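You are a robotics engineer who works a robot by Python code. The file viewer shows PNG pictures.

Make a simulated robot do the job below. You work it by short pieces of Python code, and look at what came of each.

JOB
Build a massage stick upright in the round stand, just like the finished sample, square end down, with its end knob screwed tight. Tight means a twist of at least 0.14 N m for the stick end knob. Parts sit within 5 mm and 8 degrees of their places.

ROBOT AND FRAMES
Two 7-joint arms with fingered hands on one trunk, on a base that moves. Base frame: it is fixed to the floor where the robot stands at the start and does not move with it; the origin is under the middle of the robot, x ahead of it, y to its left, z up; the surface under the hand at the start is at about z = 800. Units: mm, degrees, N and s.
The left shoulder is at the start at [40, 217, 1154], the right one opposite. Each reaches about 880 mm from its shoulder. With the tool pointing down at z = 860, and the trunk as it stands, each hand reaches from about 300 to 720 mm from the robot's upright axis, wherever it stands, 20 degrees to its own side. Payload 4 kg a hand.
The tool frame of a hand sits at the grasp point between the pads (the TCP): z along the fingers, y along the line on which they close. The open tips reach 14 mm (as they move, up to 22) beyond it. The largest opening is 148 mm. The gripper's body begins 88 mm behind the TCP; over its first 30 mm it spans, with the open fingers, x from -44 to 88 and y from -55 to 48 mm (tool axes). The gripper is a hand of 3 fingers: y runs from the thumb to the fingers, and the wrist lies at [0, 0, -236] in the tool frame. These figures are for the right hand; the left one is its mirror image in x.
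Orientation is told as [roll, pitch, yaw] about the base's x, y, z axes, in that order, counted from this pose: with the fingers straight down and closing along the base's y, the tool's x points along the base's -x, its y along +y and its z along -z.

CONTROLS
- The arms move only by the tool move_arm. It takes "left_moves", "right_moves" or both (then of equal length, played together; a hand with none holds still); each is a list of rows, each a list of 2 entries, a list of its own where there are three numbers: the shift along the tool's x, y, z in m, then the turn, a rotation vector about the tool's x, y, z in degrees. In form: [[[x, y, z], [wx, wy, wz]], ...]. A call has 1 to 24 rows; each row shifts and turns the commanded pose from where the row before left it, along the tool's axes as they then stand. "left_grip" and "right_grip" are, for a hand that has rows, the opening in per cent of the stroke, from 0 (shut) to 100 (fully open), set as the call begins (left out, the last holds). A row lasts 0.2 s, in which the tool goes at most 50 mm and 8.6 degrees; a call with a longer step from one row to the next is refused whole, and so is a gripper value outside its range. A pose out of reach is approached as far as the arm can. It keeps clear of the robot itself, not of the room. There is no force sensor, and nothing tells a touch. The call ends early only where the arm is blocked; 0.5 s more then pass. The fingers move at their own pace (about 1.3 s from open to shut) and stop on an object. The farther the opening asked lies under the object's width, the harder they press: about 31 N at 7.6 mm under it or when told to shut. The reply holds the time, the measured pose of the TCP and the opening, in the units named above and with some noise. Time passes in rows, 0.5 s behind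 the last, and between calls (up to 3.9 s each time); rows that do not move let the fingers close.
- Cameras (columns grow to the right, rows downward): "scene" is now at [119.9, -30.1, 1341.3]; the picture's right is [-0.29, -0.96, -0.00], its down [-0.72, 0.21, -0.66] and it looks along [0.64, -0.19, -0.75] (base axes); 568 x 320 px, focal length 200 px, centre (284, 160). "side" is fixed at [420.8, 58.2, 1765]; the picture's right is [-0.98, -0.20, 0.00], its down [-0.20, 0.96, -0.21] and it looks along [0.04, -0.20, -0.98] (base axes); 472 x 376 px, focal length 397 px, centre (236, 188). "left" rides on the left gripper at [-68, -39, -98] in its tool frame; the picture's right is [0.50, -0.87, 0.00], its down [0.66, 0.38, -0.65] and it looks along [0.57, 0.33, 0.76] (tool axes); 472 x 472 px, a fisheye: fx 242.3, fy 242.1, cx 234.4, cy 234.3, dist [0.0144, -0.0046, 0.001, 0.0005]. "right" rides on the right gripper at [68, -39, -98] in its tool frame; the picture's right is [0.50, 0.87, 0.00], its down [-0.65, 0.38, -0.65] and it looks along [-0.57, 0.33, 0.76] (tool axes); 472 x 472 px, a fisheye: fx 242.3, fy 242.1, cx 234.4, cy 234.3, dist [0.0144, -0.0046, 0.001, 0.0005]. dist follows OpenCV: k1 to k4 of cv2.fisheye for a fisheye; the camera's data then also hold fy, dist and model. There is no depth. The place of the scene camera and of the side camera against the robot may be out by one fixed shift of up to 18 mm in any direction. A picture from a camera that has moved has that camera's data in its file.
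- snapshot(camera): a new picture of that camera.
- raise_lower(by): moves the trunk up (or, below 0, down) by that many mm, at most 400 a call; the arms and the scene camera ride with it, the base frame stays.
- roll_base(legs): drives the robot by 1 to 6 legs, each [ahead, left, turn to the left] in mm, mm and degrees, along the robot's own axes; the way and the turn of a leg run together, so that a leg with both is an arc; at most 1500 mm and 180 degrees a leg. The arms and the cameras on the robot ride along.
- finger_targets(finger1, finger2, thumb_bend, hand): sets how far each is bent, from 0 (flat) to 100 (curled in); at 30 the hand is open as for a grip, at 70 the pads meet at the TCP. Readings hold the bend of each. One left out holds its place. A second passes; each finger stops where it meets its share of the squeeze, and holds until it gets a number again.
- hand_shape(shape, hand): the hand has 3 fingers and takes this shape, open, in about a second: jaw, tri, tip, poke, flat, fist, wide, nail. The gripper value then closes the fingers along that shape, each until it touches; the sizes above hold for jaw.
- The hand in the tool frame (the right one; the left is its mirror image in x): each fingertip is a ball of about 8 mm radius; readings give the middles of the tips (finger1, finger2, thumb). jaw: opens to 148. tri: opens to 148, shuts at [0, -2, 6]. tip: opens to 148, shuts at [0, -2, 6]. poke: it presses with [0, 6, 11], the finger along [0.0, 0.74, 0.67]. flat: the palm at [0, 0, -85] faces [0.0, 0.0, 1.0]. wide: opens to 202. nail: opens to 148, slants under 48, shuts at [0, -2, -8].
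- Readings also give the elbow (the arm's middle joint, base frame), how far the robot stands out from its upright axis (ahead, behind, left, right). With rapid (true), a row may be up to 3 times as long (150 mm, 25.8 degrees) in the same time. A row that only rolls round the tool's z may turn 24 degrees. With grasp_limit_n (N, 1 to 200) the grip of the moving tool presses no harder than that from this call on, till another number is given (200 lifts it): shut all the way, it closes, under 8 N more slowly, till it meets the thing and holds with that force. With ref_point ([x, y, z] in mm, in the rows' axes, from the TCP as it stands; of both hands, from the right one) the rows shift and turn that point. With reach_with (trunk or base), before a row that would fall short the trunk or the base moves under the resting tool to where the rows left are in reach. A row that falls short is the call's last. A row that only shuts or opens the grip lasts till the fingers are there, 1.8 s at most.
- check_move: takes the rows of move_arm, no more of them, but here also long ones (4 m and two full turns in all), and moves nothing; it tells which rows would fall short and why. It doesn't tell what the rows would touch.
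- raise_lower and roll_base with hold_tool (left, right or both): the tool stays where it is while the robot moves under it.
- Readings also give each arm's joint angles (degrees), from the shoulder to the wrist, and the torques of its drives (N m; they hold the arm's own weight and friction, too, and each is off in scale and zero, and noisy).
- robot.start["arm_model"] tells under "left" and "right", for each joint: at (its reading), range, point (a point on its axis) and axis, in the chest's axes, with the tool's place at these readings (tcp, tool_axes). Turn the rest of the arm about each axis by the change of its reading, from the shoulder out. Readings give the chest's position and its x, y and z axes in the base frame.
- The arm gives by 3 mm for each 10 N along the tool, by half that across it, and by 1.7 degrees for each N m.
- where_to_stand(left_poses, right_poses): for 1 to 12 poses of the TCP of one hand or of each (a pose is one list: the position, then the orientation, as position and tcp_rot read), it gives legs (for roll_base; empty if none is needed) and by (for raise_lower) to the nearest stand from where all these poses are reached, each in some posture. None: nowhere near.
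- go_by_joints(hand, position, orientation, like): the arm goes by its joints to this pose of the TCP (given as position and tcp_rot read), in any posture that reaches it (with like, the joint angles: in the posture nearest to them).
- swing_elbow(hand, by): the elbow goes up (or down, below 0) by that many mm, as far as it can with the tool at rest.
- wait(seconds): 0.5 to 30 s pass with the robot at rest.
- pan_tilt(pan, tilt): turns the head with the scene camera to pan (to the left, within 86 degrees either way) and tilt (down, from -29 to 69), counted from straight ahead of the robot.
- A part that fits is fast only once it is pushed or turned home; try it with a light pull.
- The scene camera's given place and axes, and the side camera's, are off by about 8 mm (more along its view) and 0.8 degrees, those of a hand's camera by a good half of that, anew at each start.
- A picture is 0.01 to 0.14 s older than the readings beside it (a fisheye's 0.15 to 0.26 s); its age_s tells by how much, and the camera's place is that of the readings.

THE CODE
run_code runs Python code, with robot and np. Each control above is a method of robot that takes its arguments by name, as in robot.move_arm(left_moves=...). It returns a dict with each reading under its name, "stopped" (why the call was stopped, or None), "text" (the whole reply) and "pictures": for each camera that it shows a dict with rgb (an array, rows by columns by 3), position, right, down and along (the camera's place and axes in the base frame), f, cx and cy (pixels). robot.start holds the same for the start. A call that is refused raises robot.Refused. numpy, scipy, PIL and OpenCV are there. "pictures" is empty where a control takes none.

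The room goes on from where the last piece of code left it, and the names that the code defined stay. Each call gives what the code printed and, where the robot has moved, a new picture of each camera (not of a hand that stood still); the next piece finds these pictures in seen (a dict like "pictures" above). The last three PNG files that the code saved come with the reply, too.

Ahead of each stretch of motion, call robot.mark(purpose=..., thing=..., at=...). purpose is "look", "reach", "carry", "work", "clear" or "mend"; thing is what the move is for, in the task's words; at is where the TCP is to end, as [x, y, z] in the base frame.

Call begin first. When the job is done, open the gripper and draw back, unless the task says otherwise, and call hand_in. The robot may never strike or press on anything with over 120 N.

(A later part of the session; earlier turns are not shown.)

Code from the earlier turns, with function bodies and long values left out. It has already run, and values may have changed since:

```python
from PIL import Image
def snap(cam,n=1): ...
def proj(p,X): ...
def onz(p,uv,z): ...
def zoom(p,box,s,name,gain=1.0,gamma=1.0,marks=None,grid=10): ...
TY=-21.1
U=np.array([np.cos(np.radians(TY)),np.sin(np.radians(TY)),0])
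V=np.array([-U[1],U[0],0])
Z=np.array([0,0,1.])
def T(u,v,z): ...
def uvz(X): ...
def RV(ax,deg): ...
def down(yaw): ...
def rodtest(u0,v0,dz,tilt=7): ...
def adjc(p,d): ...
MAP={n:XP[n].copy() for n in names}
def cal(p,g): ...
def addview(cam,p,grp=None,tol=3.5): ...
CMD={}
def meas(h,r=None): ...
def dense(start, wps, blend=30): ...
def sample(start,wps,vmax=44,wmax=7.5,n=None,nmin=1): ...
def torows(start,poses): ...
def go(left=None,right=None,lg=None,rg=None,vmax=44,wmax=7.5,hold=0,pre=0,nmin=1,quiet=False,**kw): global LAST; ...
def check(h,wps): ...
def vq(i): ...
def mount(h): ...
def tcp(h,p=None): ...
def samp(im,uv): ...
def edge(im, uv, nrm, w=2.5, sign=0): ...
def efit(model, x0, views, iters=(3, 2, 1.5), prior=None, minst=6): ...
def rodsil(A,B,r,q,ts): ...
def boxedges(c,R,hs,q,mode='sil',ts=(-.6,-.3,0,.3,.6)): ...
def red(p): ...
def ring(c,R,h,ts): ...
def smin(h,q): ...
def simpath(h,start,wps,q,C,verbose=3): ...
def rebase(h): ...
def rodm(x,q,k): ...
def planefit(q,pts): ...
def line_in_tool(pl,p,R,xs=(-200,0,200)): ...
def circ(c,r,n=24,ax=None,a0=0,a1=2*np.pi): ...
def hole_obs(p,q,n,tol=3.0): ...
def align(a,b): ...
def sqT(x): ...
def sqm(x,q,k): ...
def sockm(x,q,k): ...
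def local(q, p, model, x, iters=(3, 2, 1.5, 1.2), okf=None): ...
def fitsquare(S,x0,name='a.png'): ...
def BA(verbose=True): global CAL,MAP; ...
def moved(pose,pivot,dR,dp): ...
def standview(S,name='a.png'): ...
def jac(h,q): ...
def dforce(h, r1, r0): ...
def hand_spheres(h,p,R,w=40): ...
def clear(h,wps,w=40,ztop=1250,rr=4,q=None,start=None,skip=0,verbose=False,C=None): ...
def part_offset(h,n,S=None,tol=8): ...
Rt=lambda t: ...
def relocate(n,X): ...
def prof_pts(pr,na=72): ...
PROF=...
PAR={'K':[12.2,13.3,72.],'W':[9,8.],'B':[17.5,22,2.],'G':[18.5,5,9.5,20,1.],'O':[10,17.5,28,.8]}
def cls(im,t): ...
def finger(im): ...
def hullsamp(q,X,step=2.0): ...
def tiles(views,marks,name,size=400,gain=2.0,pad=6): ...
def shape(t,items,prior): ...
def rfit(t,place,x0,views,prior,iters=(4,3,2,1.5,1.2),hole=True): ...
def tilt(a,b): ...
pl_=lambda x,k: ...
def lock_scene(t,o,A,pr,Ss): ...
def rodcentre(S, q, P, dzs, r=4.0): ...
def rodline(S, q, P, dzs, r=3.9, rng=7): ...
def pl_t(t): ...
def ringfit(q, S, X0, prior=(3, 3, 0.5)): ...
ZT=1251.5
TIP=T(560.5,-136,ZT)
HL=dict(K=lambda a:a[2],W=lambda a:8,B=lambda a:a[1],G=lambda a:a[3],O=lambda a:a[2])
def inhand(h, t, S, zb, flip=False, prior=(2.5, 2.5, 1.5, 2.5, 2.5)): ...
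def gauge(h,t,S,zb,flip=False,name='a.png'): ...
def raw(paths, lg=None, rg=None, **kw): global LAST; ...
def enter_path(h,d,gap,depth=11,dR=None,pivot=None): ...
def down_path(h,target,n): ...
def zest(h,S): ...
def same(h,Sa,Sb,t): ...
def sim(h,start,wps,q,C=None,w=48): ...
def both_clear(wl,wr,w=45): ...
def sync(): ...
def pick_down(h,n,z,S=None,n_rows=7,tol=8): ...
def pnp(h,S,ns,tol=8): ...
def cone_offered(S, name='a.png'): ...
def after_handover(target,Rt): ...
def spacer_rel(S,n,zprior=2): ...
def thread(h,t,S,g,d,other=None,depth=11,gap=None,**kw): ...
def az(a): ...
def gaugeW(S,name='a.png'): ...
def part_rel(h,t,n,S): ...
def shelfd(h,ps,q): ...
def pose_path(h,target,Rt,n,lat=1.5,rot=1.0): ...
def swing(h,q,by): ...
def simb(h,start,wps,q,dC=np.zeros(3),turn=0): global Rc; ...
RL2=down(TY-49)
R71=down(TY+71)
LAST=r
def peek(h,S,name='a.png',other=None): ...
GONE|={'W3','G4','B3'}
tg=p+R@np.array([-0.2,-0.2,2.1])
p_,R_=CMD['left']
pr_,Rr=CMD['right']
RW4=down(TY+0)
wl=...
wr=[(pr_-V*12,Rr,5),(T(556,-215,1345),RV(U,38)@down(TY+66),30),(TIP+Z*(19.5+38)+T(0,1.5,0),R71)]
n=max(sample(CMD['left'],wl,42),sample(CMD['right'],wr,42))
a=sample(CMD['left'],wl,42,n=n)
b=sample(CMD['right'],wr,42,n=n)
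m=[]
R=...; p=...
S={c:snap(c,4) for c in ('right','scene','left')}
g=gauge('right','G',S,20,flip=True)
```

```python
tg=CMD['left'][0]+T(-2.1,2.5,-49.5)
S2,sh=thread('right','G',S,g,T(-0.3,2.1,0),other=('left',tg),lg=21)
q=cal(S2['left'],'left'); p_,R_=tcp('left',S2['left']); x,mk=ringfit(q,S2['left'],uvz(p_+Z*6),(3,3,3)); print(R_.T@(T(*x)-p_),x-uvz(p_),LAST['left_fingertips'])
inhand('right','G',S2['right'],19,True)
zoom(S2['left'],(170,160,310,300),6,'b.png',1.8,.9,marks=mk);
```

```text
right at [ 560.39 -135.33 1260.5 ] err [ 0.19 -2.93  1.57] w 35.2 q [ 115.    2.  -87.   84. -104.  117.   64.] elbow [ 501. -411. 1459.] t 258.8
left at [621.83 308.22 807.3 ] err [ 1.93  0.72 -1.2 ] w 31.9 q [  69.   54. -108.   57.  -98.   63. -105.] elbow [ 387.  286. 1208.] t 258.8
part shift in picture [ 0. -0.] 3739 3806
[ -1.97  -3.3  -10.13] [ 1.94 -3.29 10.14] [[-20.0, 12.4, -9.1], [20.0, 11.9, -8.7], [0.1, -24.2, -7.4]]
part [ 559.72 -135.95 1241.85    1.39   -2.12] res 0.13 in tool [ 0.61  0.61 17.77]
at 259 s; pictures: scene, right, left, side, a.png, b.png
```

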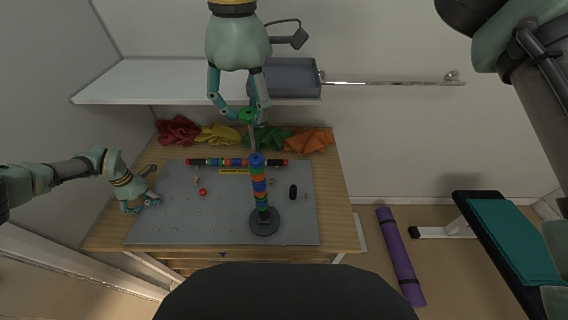

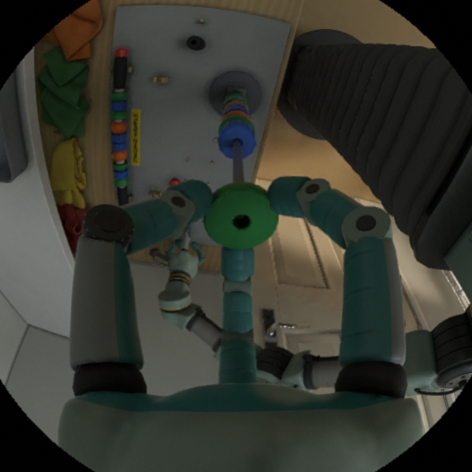

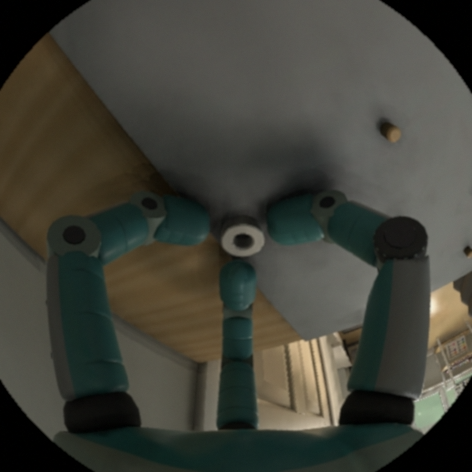

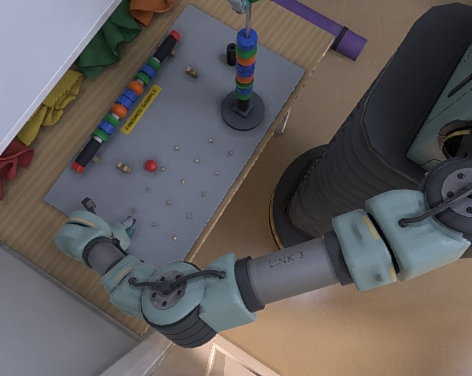

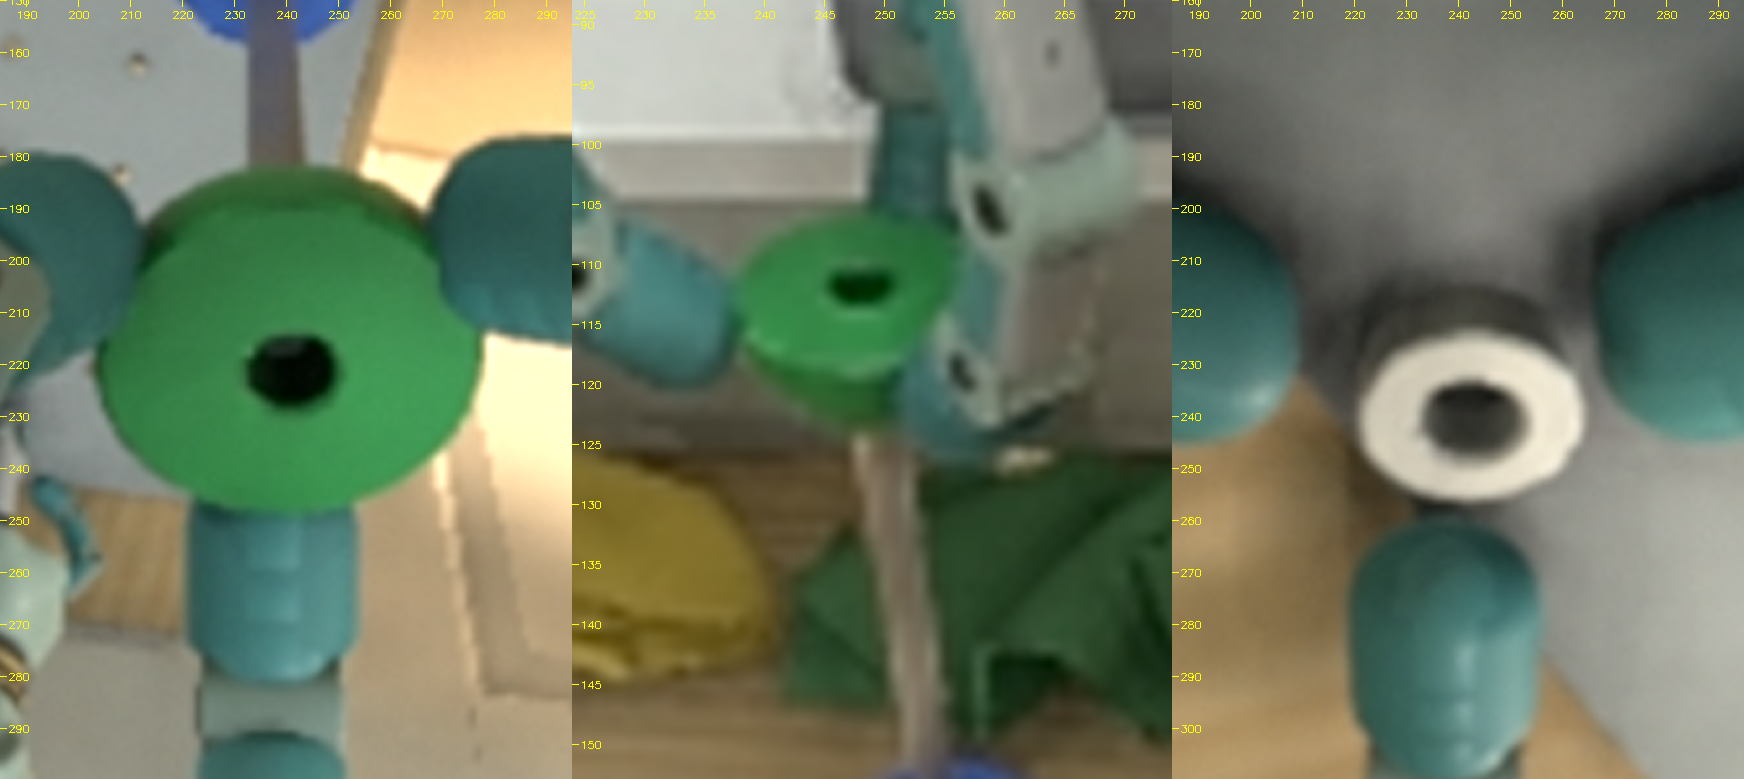

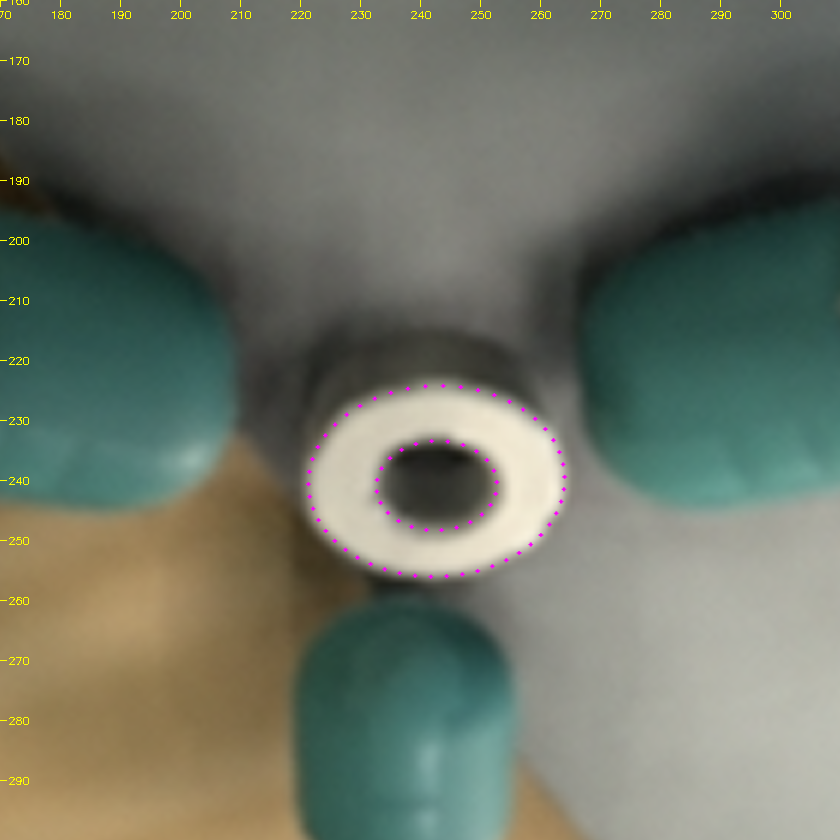

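```python
pl,Rl=CMD['left']; pr,Rr=CMD['right']
tl=pl+T(1.5,-2.1,-0.3)
raw({'right':[(pr-Z*z,Rr) for z in (5,14,26)],'left':[(tl,Rl)]*3})
raw({'right':[(pr-Z*z,Rr) for z in (37,47,53,56,56)],'left':[(tl,Rl)]*5},lg=0,grasp_limit_n=5)
S3={c:snap(c,3) for c in ('right','scene','left')}; peek('right',S3,other='left')
q=cal(S3['left'],'left'); p_,R_=tcp('left',S3['left']); x,mk=ringfit(q,S3['left'],uvz(p_+Z*8),(3,3,2)); print(R_.T@(T(*x)-p_),LAST['left_fingertips'])
```

```text
right at [ 561.51 -135.44 1233.1 ] err [ 1.31 -3.04  0.17] w 35.2 q [ 111.    2.  -87.   87. -107.  116.   67.] elbow [ 511. -414. 1435.] t 260.8
left at [623.28 306.42 809.1 ] err [1.88 1.02 0.9 ] w 30.6 q [  69.   54. -108.   56.  -98.   63. -105.] elbow [ 394.  285. 1207.] t 260.8
right at [ 560.67 -135.23 1203.5 ] err [ 0.47 -2.83  0.57] w 34.4 q [ 108.    3.  -88.   90. -109.  113.   70.] elbow [ 517. -415. 1419.] t 262.3
left at [624.2  305.71 807.5 ] err [ 2.8   0.31 -0.7 ] w 17.5 q [  69.   54. -108.   56.  -98.   63. -105.] elbow [ 388.  283. 1204.] t 262.3
[ -0.35  -0.66 -11.04] [[-13.5, 8.3, -9.3], [12.8, 6.8, -9.2], [0.0, -16.0, -9.4]]
at 262 s; pictures: scene, right, left, side, a.png
```

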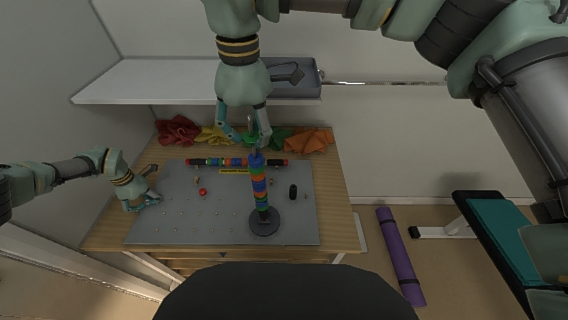

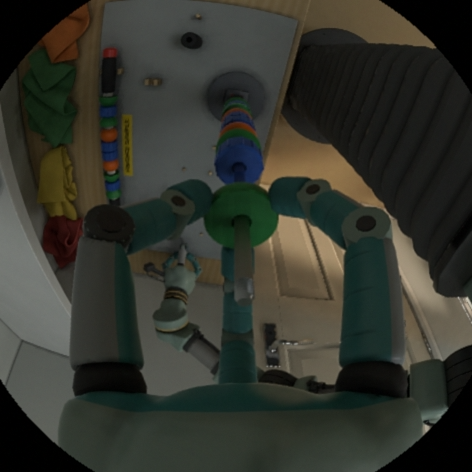

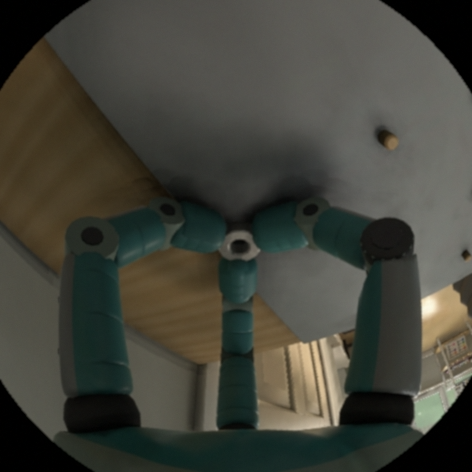

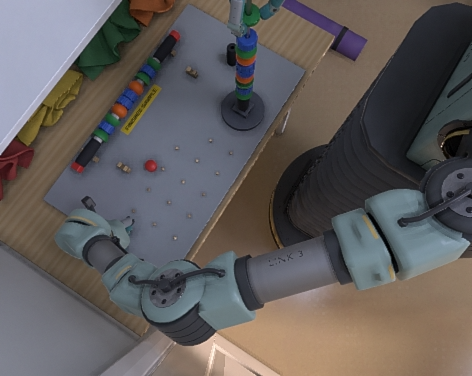

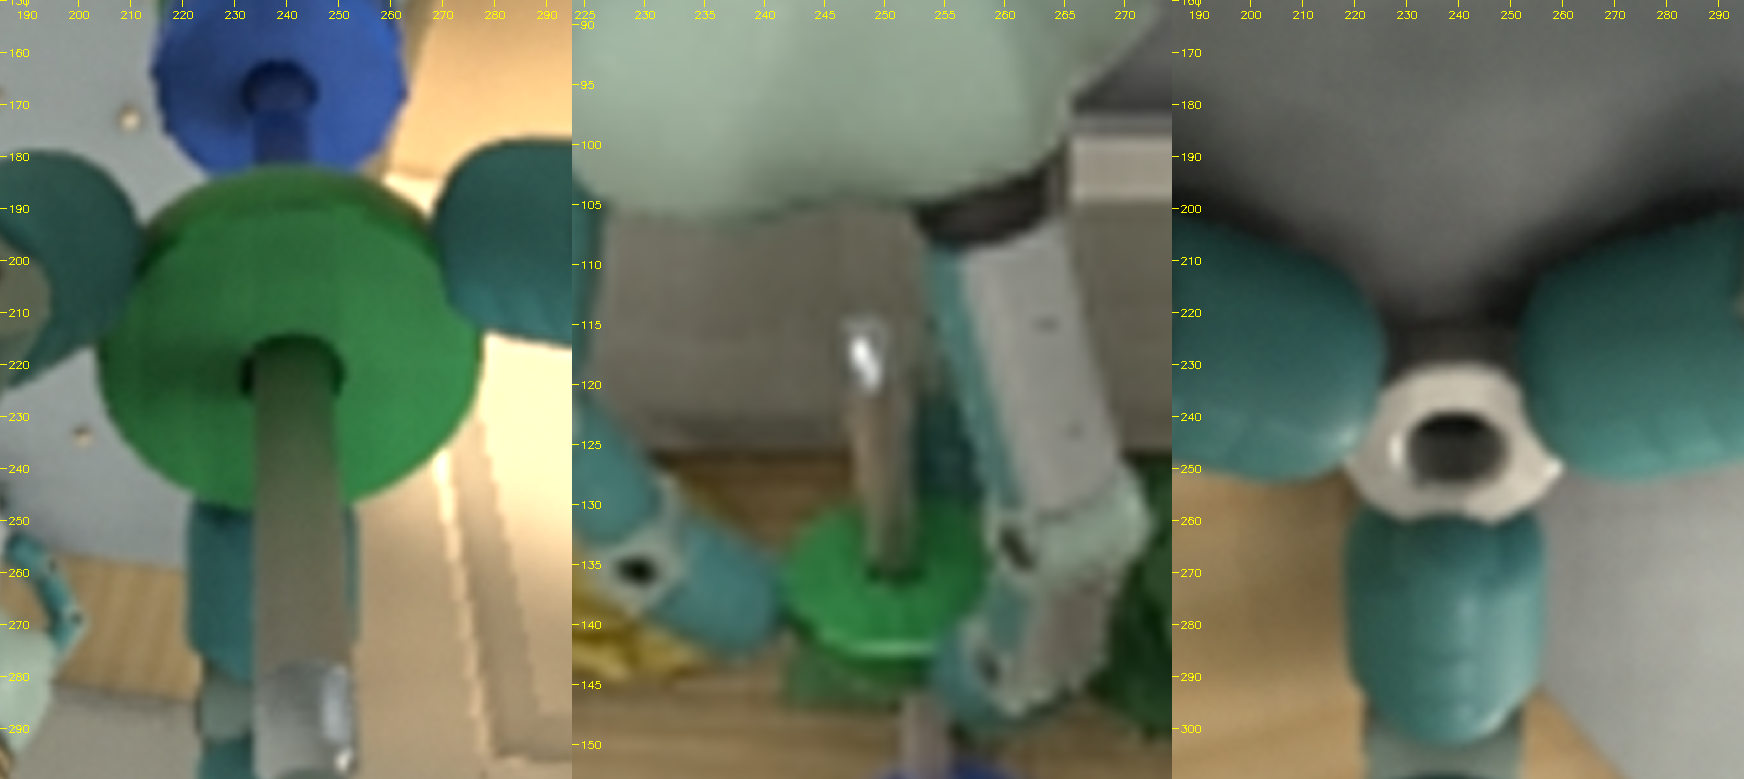

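```python
pl,Rl=CMD['left']
robot.mark(purpose='carry',thing='white spacer',at=[float(x) for x in TIP+Z*20])
raw({'left':[(pl+Z*z,Rl) for z in (6,14,22,30)],'right':[CMD['right']]},rg=36)
S={c:snap(c,5) for c in ('right','scene','left')}
q=cal(S['left'],'left'); p_,R_=tcp('left',S['left']); x,mk=ringfit(q,S['left'],uvz(p_+Z*9),(3,3,2)); print(R_.T@(T(*x)-p_))
qs=cal(S['scene'],'scene1'); zs=[1149,1157,1229,1241.5,1251.5]
zoom(S['scene'],(215,100,305,240),6,'a.png',1.5,.9,marks=proj(qs,np.array([T(560.5,-136,z) for z in zs])))
qr=cal(S['right'],'right')
zoom(S['right'],(190,120,290,320),4.5,'b.png',1.8,.9,marks=proj(qr,np.array([T(560,-135.5,z) for z in zs])))
x,e,mk=rfit('G',lambda x,k:(T(*x[:3]),tilt(x[3],x[4]),[(r_,HL['G'](PAR['G'])-z_) for r_,z_ in PROF['G'](PAR['G'])][::-1]),np.r_[560,-135.5,1131,0,0],[(qr,S['right'])],[1,1,10,.1,.1],iters=(8,6,4,3,2,1.5)); print(x,e,HL['G'](PAR['G']),HL['K'](PAR['K']),HL['B'](PAR['B']),HL['O'](PAR['O']))
```

```text
left at [623.24 304.58 836.7 ] err [ 1.84 -0.82 -1.5 ] w 17.1 q [  73.   56. -109.   62. -100.   66. -103.] elbow [ 383.  295. 1229.] t 263.5
right at [ 560.69 -135.   1203.6 ] err [ 0.49 -2.6   0.67] w 53.0 q [ 108.    3.  -88.   90. -109.  113.   70.] elbow [ 517. -415. 1419.] t 263.5
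[ 0.3  -0.36 -9.89]
[ 558.02 -134.13 1140.75    0.03    0.  ] 0.1377801435644686 18.19347252065581 68.9892529306958 21.05112253183751 27.250277161671036
at 264 s; pictures: scene, right, left, side, a.png, b.png
```

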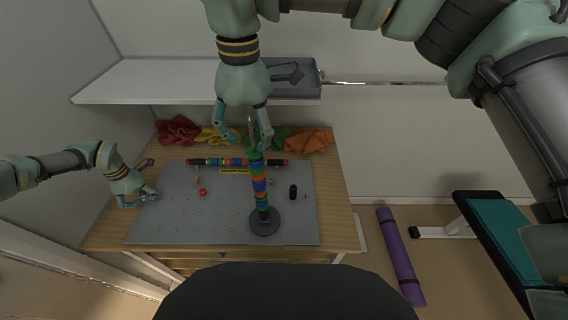

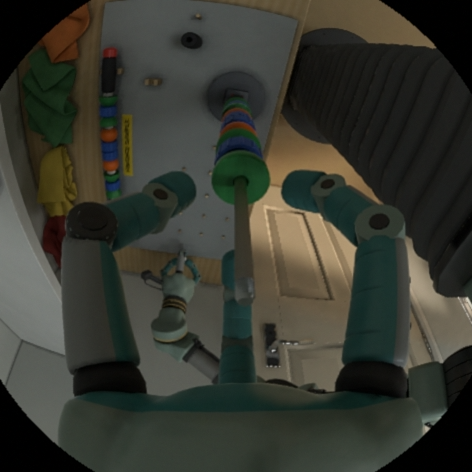

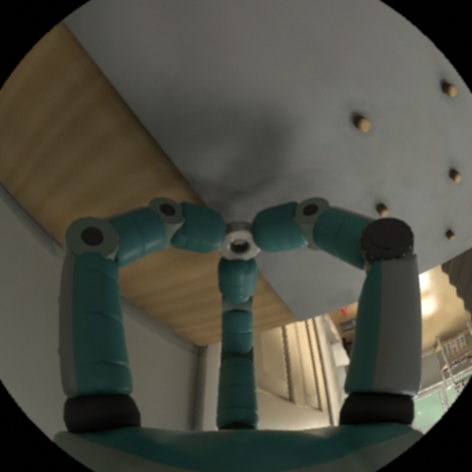

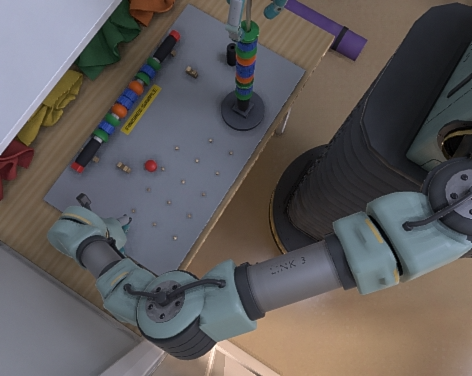

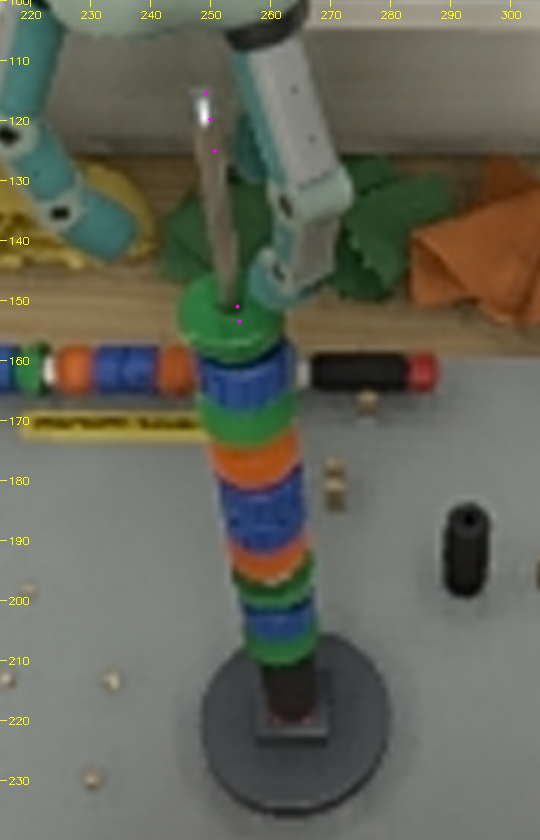

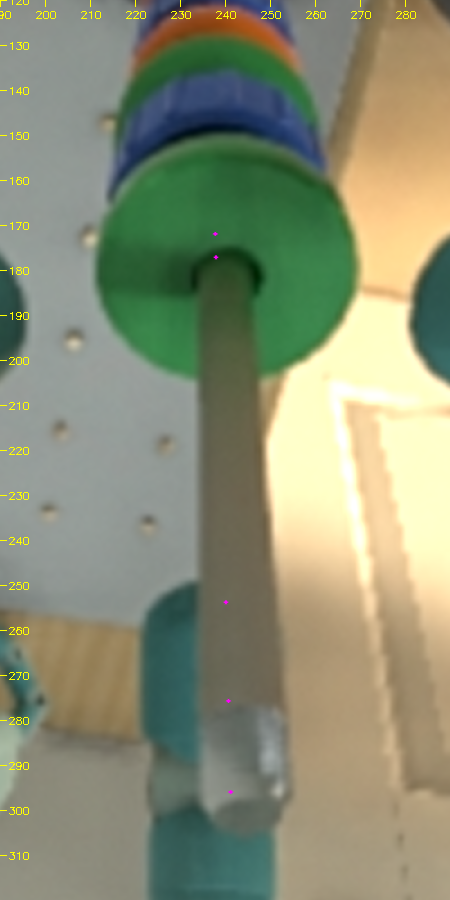

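```python
pl,Rl=CMD['left']; pr,Rr=CMD['right']
wl=[(T(590,130,1080),down(TY-28),70),(T(566,-25,1290),RL2,40),(TIP+Z*18+T(0,-0.5,0),RL2)]
wr=[(pr+az(341)*88,Rr,25),(T(655,-230,1080),R71,60),(T(655.5,-232.5,915),R71)]
print(sim('left',CMD['left'],wl,np.array(LAST['left_joint angles']))); print(sim('right',CMD['right'],wr,np.array(LAST['right_joint angles']),w=53)); clear('right',wr,53); clear('left',wl,17); both_clear(wl,wr)
go(left=wl,right=wr,hold=3,vmax=42)
S={c:snap(c,6) for c in ('right','scene','left')}
g=gaugeW(S); GONE.add('W4')
rel=part_rel('right','K','K1',S['right'])
```

```text
(array([122.3 ,  22.96, -97.11, 100.  , -95.91, 110.95, -99.63]), {'err': 0.02, 'smin': 0.25, 'lim': 33.11, 'ev': 318.78, 'handle': 243.95, 'rod': 15.59, 'chest': 311.28}, array([ 465.,  125., 1485.]))
(array([  79.15,   11.43, -101.48,   76.72, -123.42,   88.44,   60.43]), {'err': 0.01, 'smin': 0.31, 'lim': 25.79, 'ev': -410.73, 'handle': 918.29, 'rod': 13.23, 'chest': 462.31}, array([ 525., -467., 1230.]))
right {'rod': 14, 'shelf': 71, 'wall': 521, 'handle': 854} ik err 0.0 q end [  79.   11. -101.   77. -123.   88.   60.]
left {'rod': 7, 'shelf': 106, 'wall': 74, 'handle': 180} ik err 0.0 q end [ 122.   23.  -97.  100.  -96.  111. -100.]
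hand to hand 88 rows 18
left rows 21 at [ 558.76 -136.39 1268.4 ] err [-1.74  0.11 -1.1 ] [-0.01 -0.14 -0.1 ] w 16.5 q [122.  24. -96. 102. -96. 111. -98.] elbow [ 464.  127. 1486.] chest z 1303.5 t 268.8
right rows 21 at [ 654.6  -232.54  915.4 ] err [-0.9  -0.04  0.4 ] [0.57 0.44 0.  ] w 53.2 q [  80.   12. -102.   78. -123.   88.   62.] elbow [ 525. -471. 1233.] chest z 1303.5 t 268.8
ring top in tool [ -1.39  -1.38 -11.38]
gap 20.2 hand 4.9 0.34 scene (not locked) -7.0 0.39 => move [-3.27 -7.88  0.  ] hole in scene predicted [247.66 103.51] tip [253.67 117.95] tip in hand [248.12 199.16]
K1 seen [ 653.42 -232.91  881.55] map [ 655.3  -234.34  881.55]
foot from the TCP [   0.21   -0.58 -101.15] 0.23
at 269 s; pictures: scene, right, left, side, a.png
```

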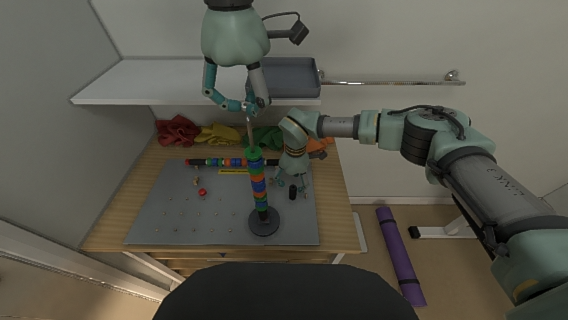

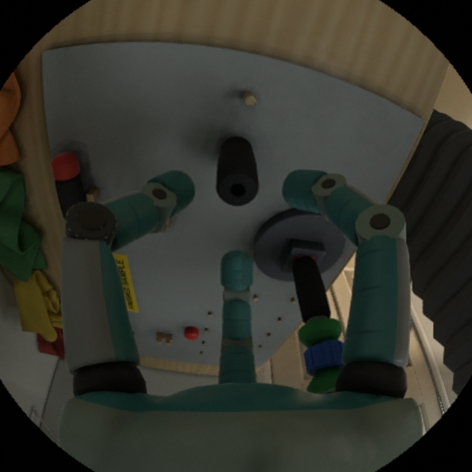

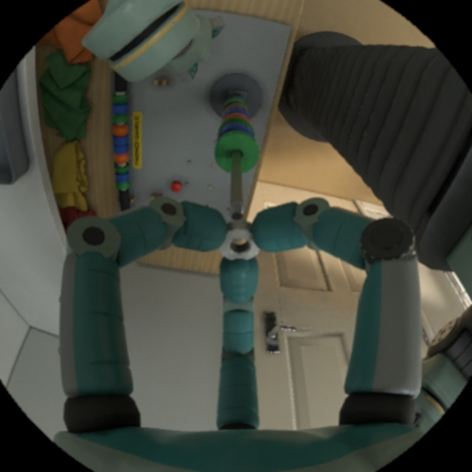

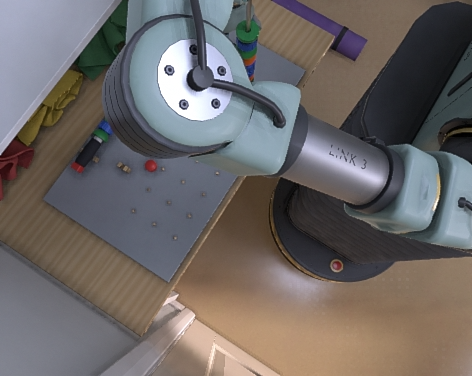

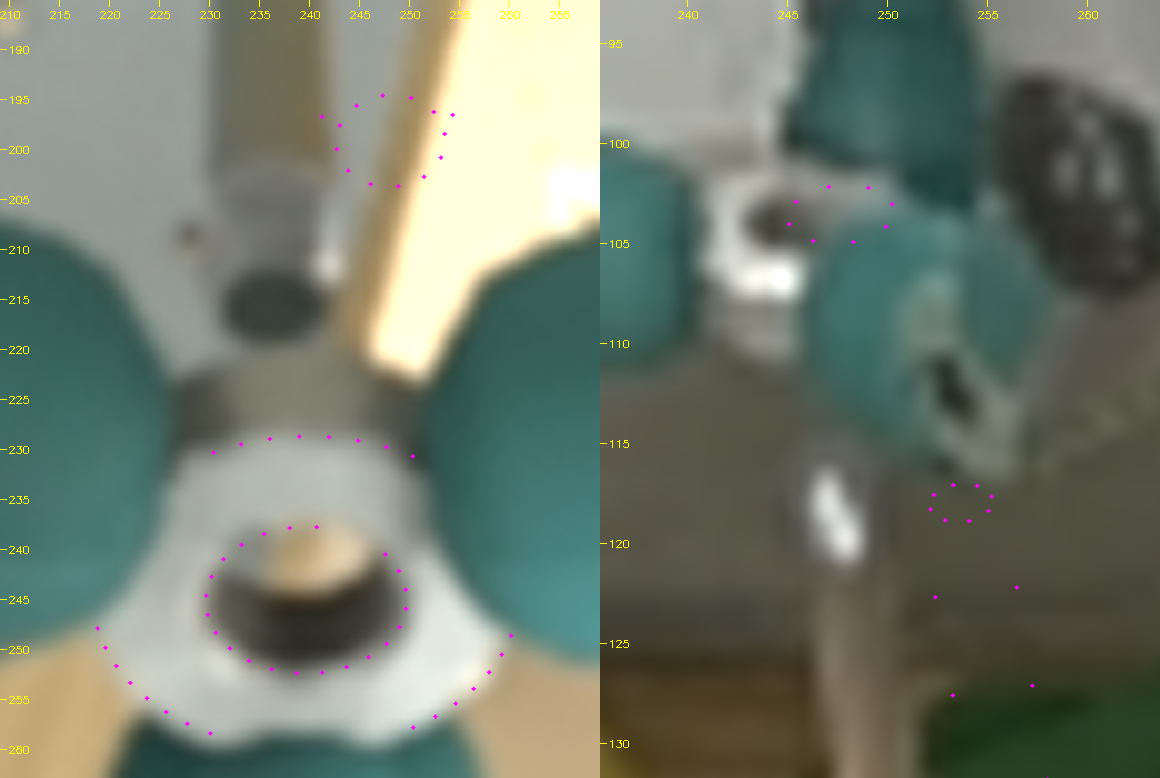

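```python
q=cal(S['left'],'left'); p,R=tcp('left',S['left']); qs=cal(S['scene'],'scene1')
top=onz(q,(239.8,245.2),p[2]+8.9); print('ring top in tool',R.T@(top-p))
zread=np.mean([p[2],LAST['left_position'][2],CMD['left'][0][2]]); gap=8.9-8+zread-ZT; P=top-Z*(8+gap); print(gap)
oh,sh,sch,n3,mr=rodline(S['left'],q,P,np.arange(14,75,3.)); print(oh,sh,sch,uvz(n3))
for dg in (-1.5,0,1.5): print(dg,'tip by the hand camera',uvz(onz(q,(236.3,215.9),P[2]-dg)-P))
# scene: hole (245.3,104.0), tip about (247.0,115.9)
ts=onz(qs,(245.4,104.0),top[2]); print(uvz(ts-top))
from scipy.optimize import least_squares
def f(x):
    tip=P+T(x[0],x[1],x[2]); a=proj(q,tip)[0]-[236.3,215.9]; b=(proj(qs,tip-Z*6)[0]-proj(qs,top)[0])-(np.array([247.4,118.6])-[245.4,104.0])
    return np.r_[a/.4,b[0]/.35,b[1]/.8,x[2]/1.0]
s=least_squares(f,np.zeros(3)); print(s.x,s.fun)
zoom(S['scene'],(235,95,260,130),26,'a.png',1.3,1,grid=1);
```

```text
ring top in tool [ 0.66 -0.34 -8.9 ]
17.757602544289966
-1.9000000000000181 0.0010000000000000286 0.5212312 [-0.98 -0.22  0.  ]
-1.5 tip by the hand camera [1.49 0.89 1.5 ]
0 tip by the hand camera [1.28 1.96 0.  ]
1.5 tip by the hand camera [ 1.06  3.04 -1.5 ]
[2.81 2.39 0.  ]
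[1.37 1.38 0.63] [ 0.09 -0.48 -1.18 -0.76  0.63]
at 269 s; pictures: a.png
```

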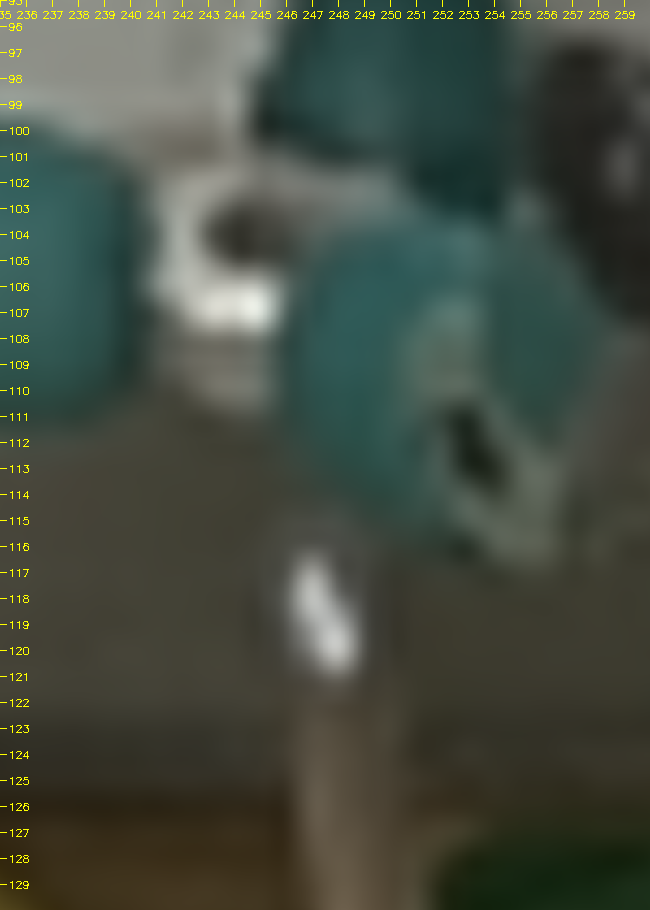

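```python
P1=enter_path('left',T(1.55,0.6,0),16.8,10)
tg=CMD['right'][0]+T(1.4,-1.6,-62)
raw({'left':P1+[P1[-1]],'right':down_path('right',tg,len(P1)-1)})
S2={c:snap(c,4) for c in ('scene','left','right')}
peek('left',S2,other='right'); x,pr_,mk=inhand('right','K',S2['right'],41)
```

```text
left at [ 559.96 -135.61 1241.9 ] err [-2.09  0.29 -0.8 ] w 16.4 q [119.  25. -96. 105. -98. 108. -95.] elbow [ 473.  131. 1474.] t 270.9
right at [ 656.33 -233.69  852.6 ] err [-0.57  0.41 -0.4 ] w 53.2 q [  73.   10. -103.   71. -124.   82.   60.] elbow [ 519. -461. 1192.] t 270.9
part [ 654.64 -234.88  813.6     0.18   -0.02] res 0.29 in tool [ 1.4   1.1  38.12]
at 271 s; pictures: scene, right, left, side, a.png
```

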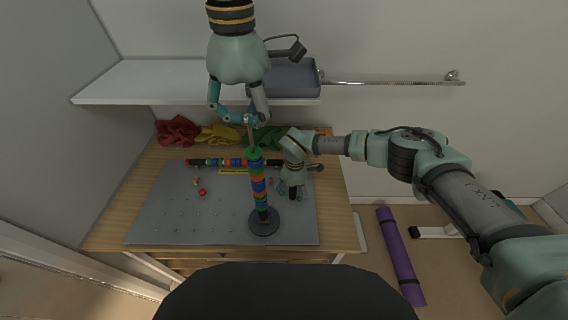

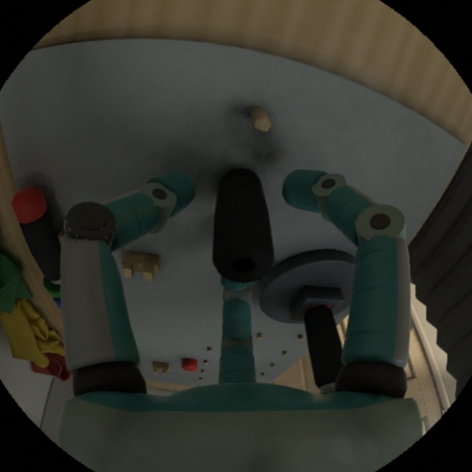

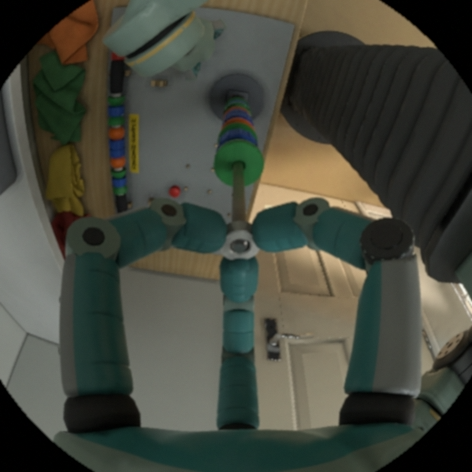

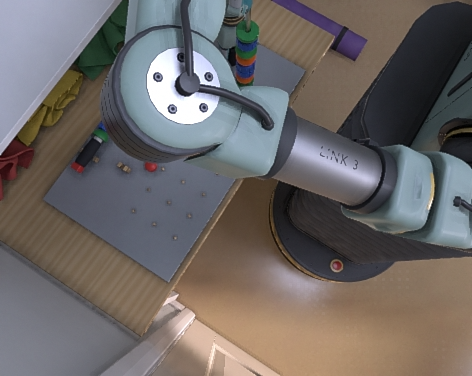

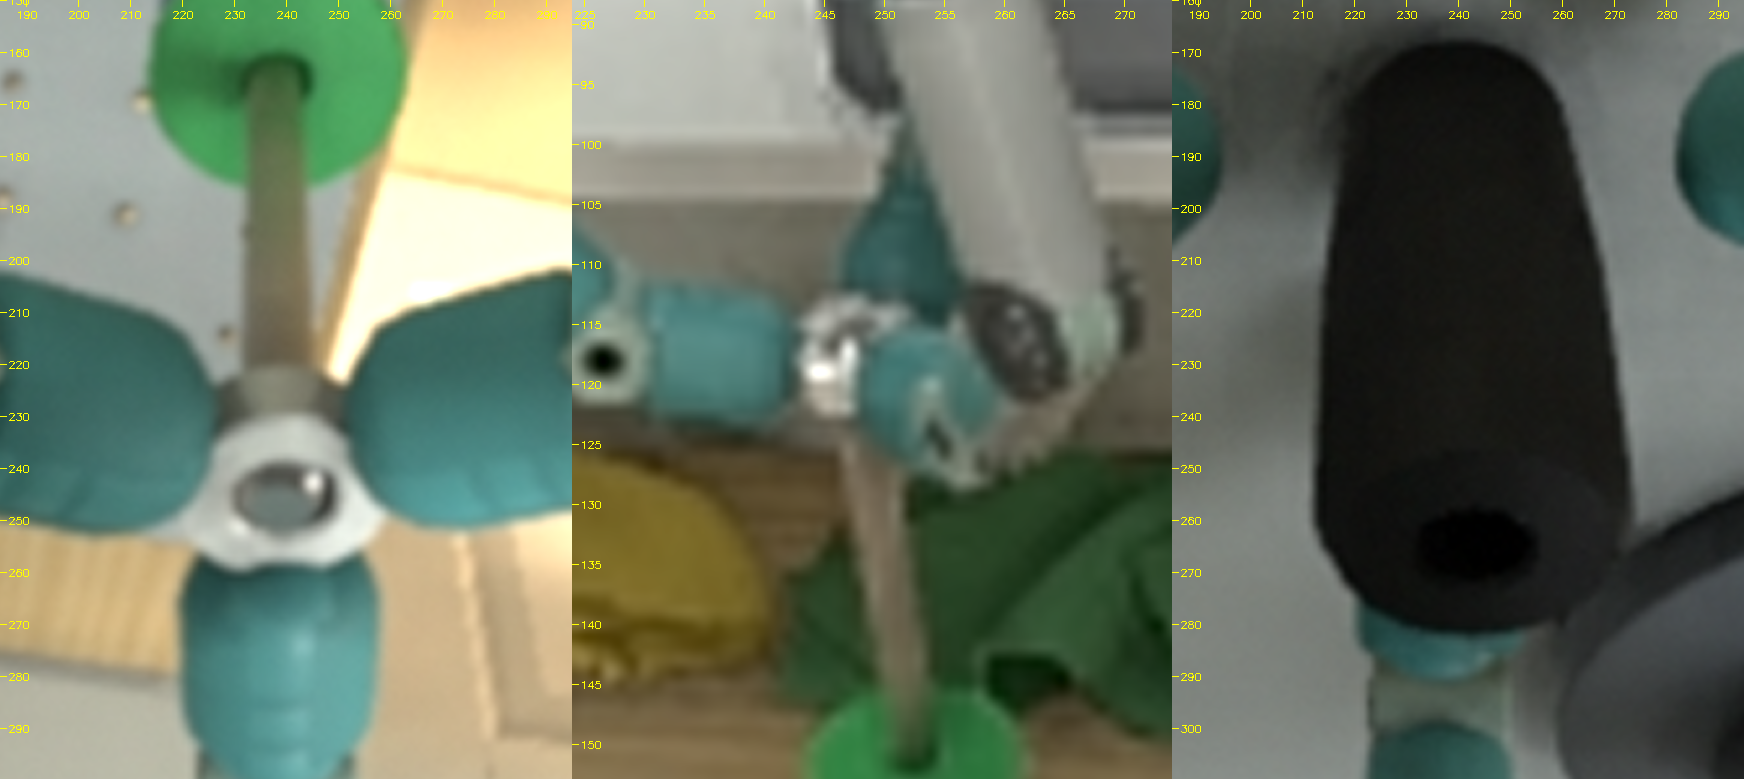

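```python
pl,Rl=CMD['left']; pr,Rr=CMD['right']
zs=[4,11,20,28,35,39,39]
raw({'left':[(pl-Z*z,Rl) for z in zs],'right':[(pr+Rr@np.array([1.3,-0.3,0]),Rr)]*len(zs)},rg=0,grasp_limit_n=7)
S3={c:snap(c,4) for c in ('right','scene','left')}; peek('left',S3,other='right'); x,pr_,mk=inhand('right','K',S3['right'],38.5); print(LAST['right_fingertips'])
# the knob, as the cameras see it from here
ims=[]
for k,gname in (('left','left'),('right','right'),('scene','scene1')):
    cc=proj(cal(S3[k],gname),T(668,111,820))[0]; ims.append(zoom(S3[k],(cc[0]-14,cc[1]-14,cc[0]+14,cc[1]+14),18,None,1.7,.9,grid=5)[:500,:500])
Image.fromarray(np.hstack(ims)).save('b.png')
```

```text
left at [ 561.6 -135.4 1202.4] err [-0.45  0.5  -1.3 ] w 16.3 q [ 115.   25.  -97.  108. -101.  105.  -91.] elbow [ 481.  133. 1446.] t 272.6
right at [ 657.19 -235.08  854.2 ] err [0.43 0.35 1.2 ] w 25.5 q [  73.   10. -103.   71. -124.   82.   60.] elbow [ 517. -462. 1193.] t 272.6
part [ 655.03 -234.99  814.24    0.21    1.55] res 0.3 in tool [ 0.34  1.18 39.04]
[[18.3, 10.4, 5.9], [-16.4, 10.6, 5.9], [-0.3, -19.3, 5.5]]
at 273 s; pictures: scene, right, left, side, a.png, b.png
```

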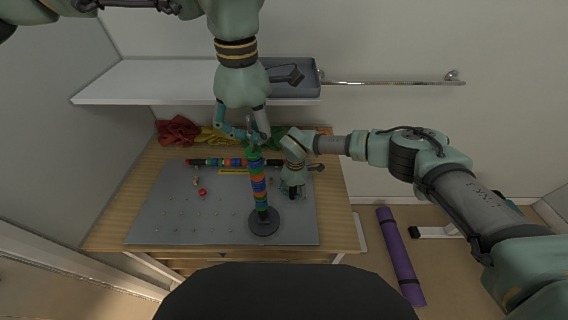

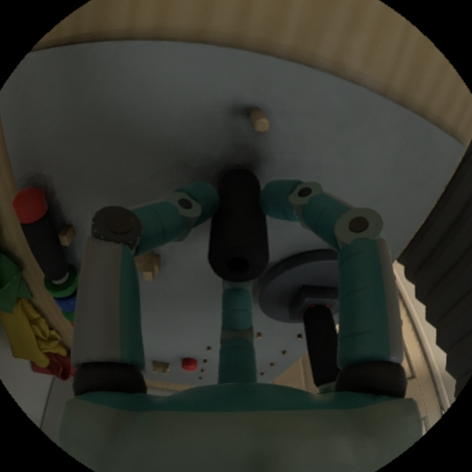

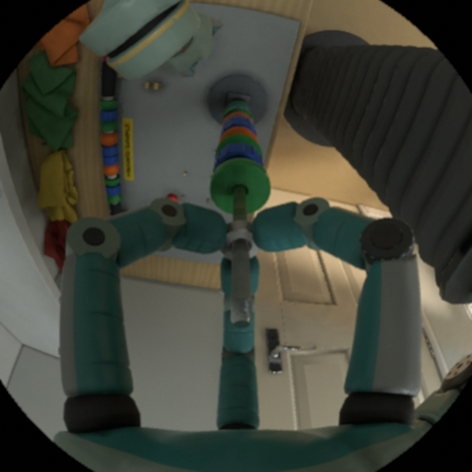

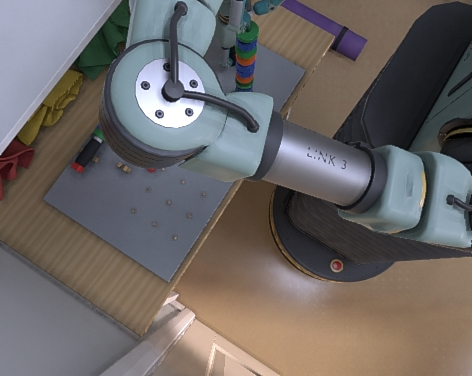

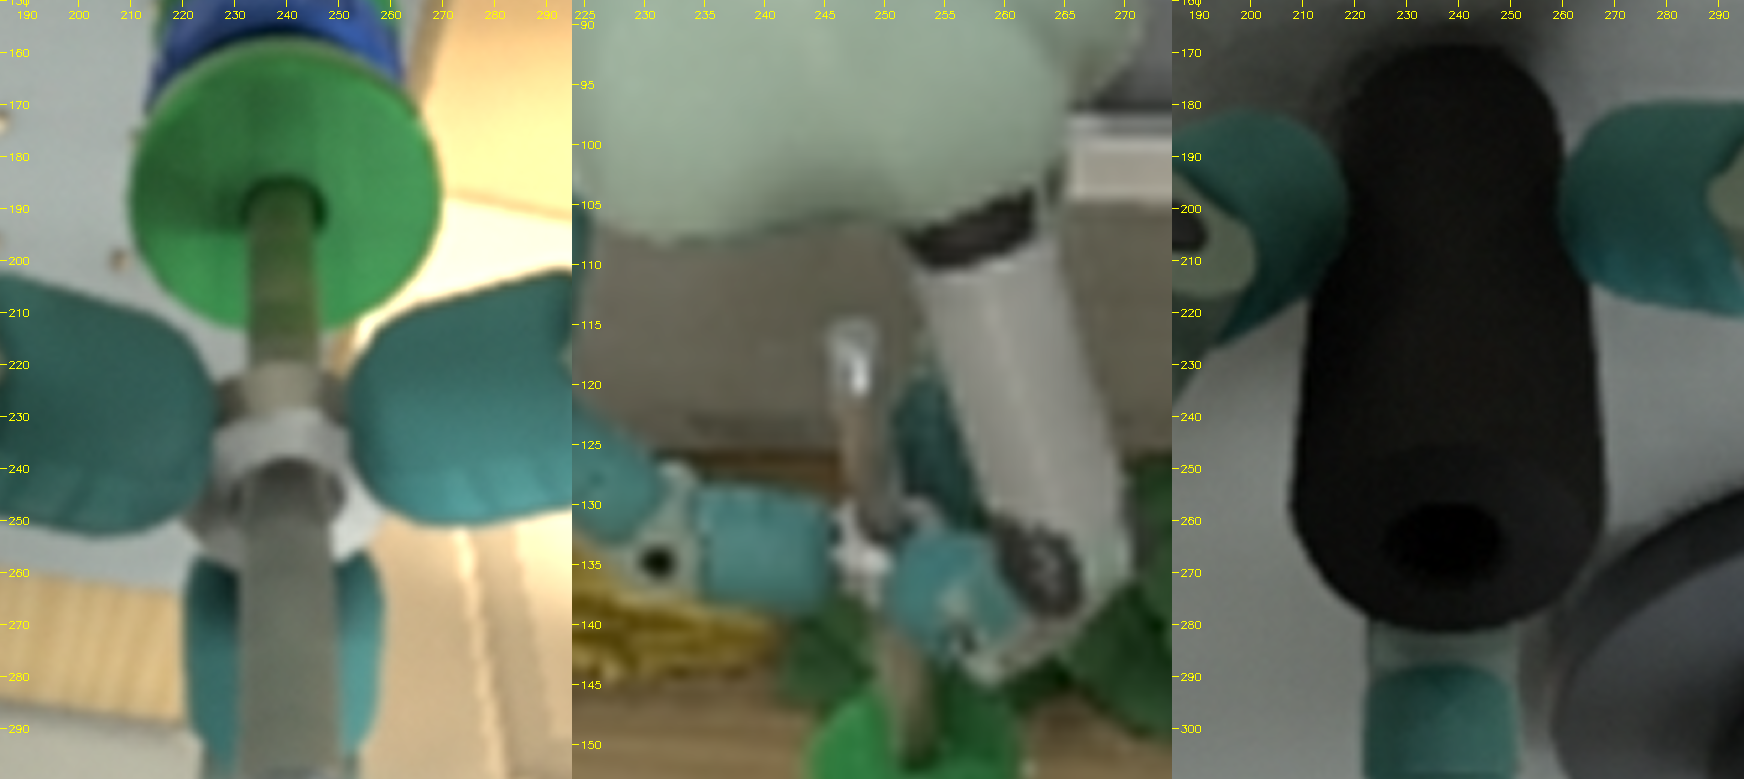

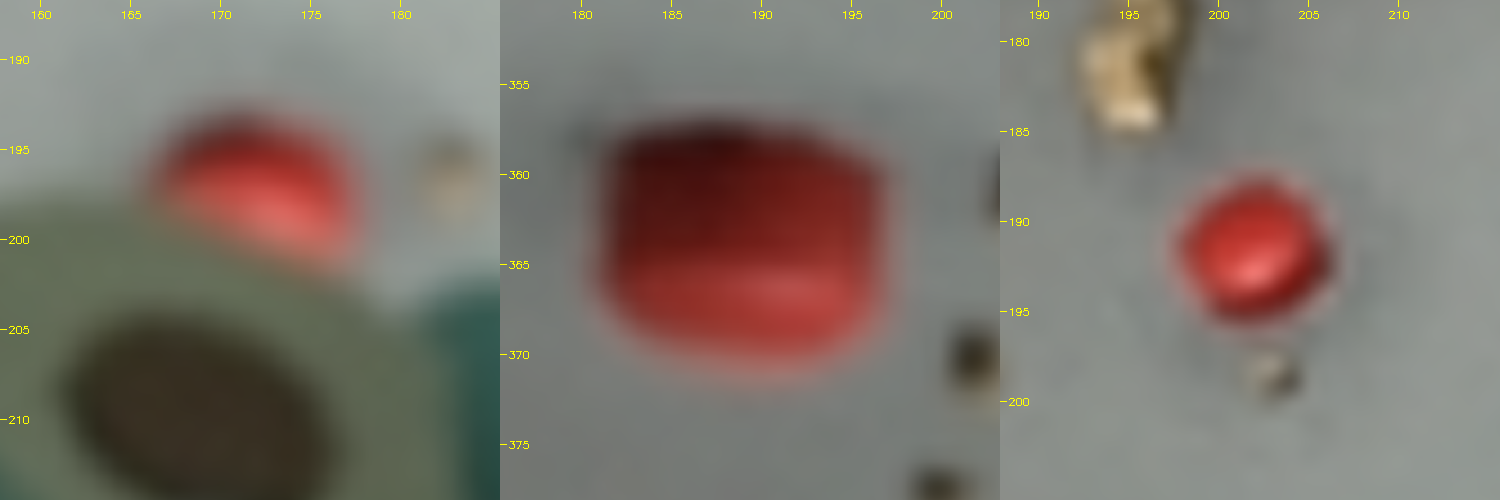

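```python
robot.mark(purpose='clear',thing='white spacer',at=[float(x) for x in CMD['left'][0]])
r=robot.hand_shape(shape='jaw',hand='left'); LAST=r; print(r['left_grip_width'],r['left_fingertips'],r['t'])
S4={c:snap(c,3) for c in ('scene','left')}; zoom(S4['scene'],(200,90,310,240),6,'a.png',1.5,.9)
```

```text
141.3 [[-68.1, 38.9, 7.0], [67.2, 37.5, 7.0], [0.1, -81.5, 6.2]] 273.5
at 274 s; pictures: scene, left, side, a.png
```

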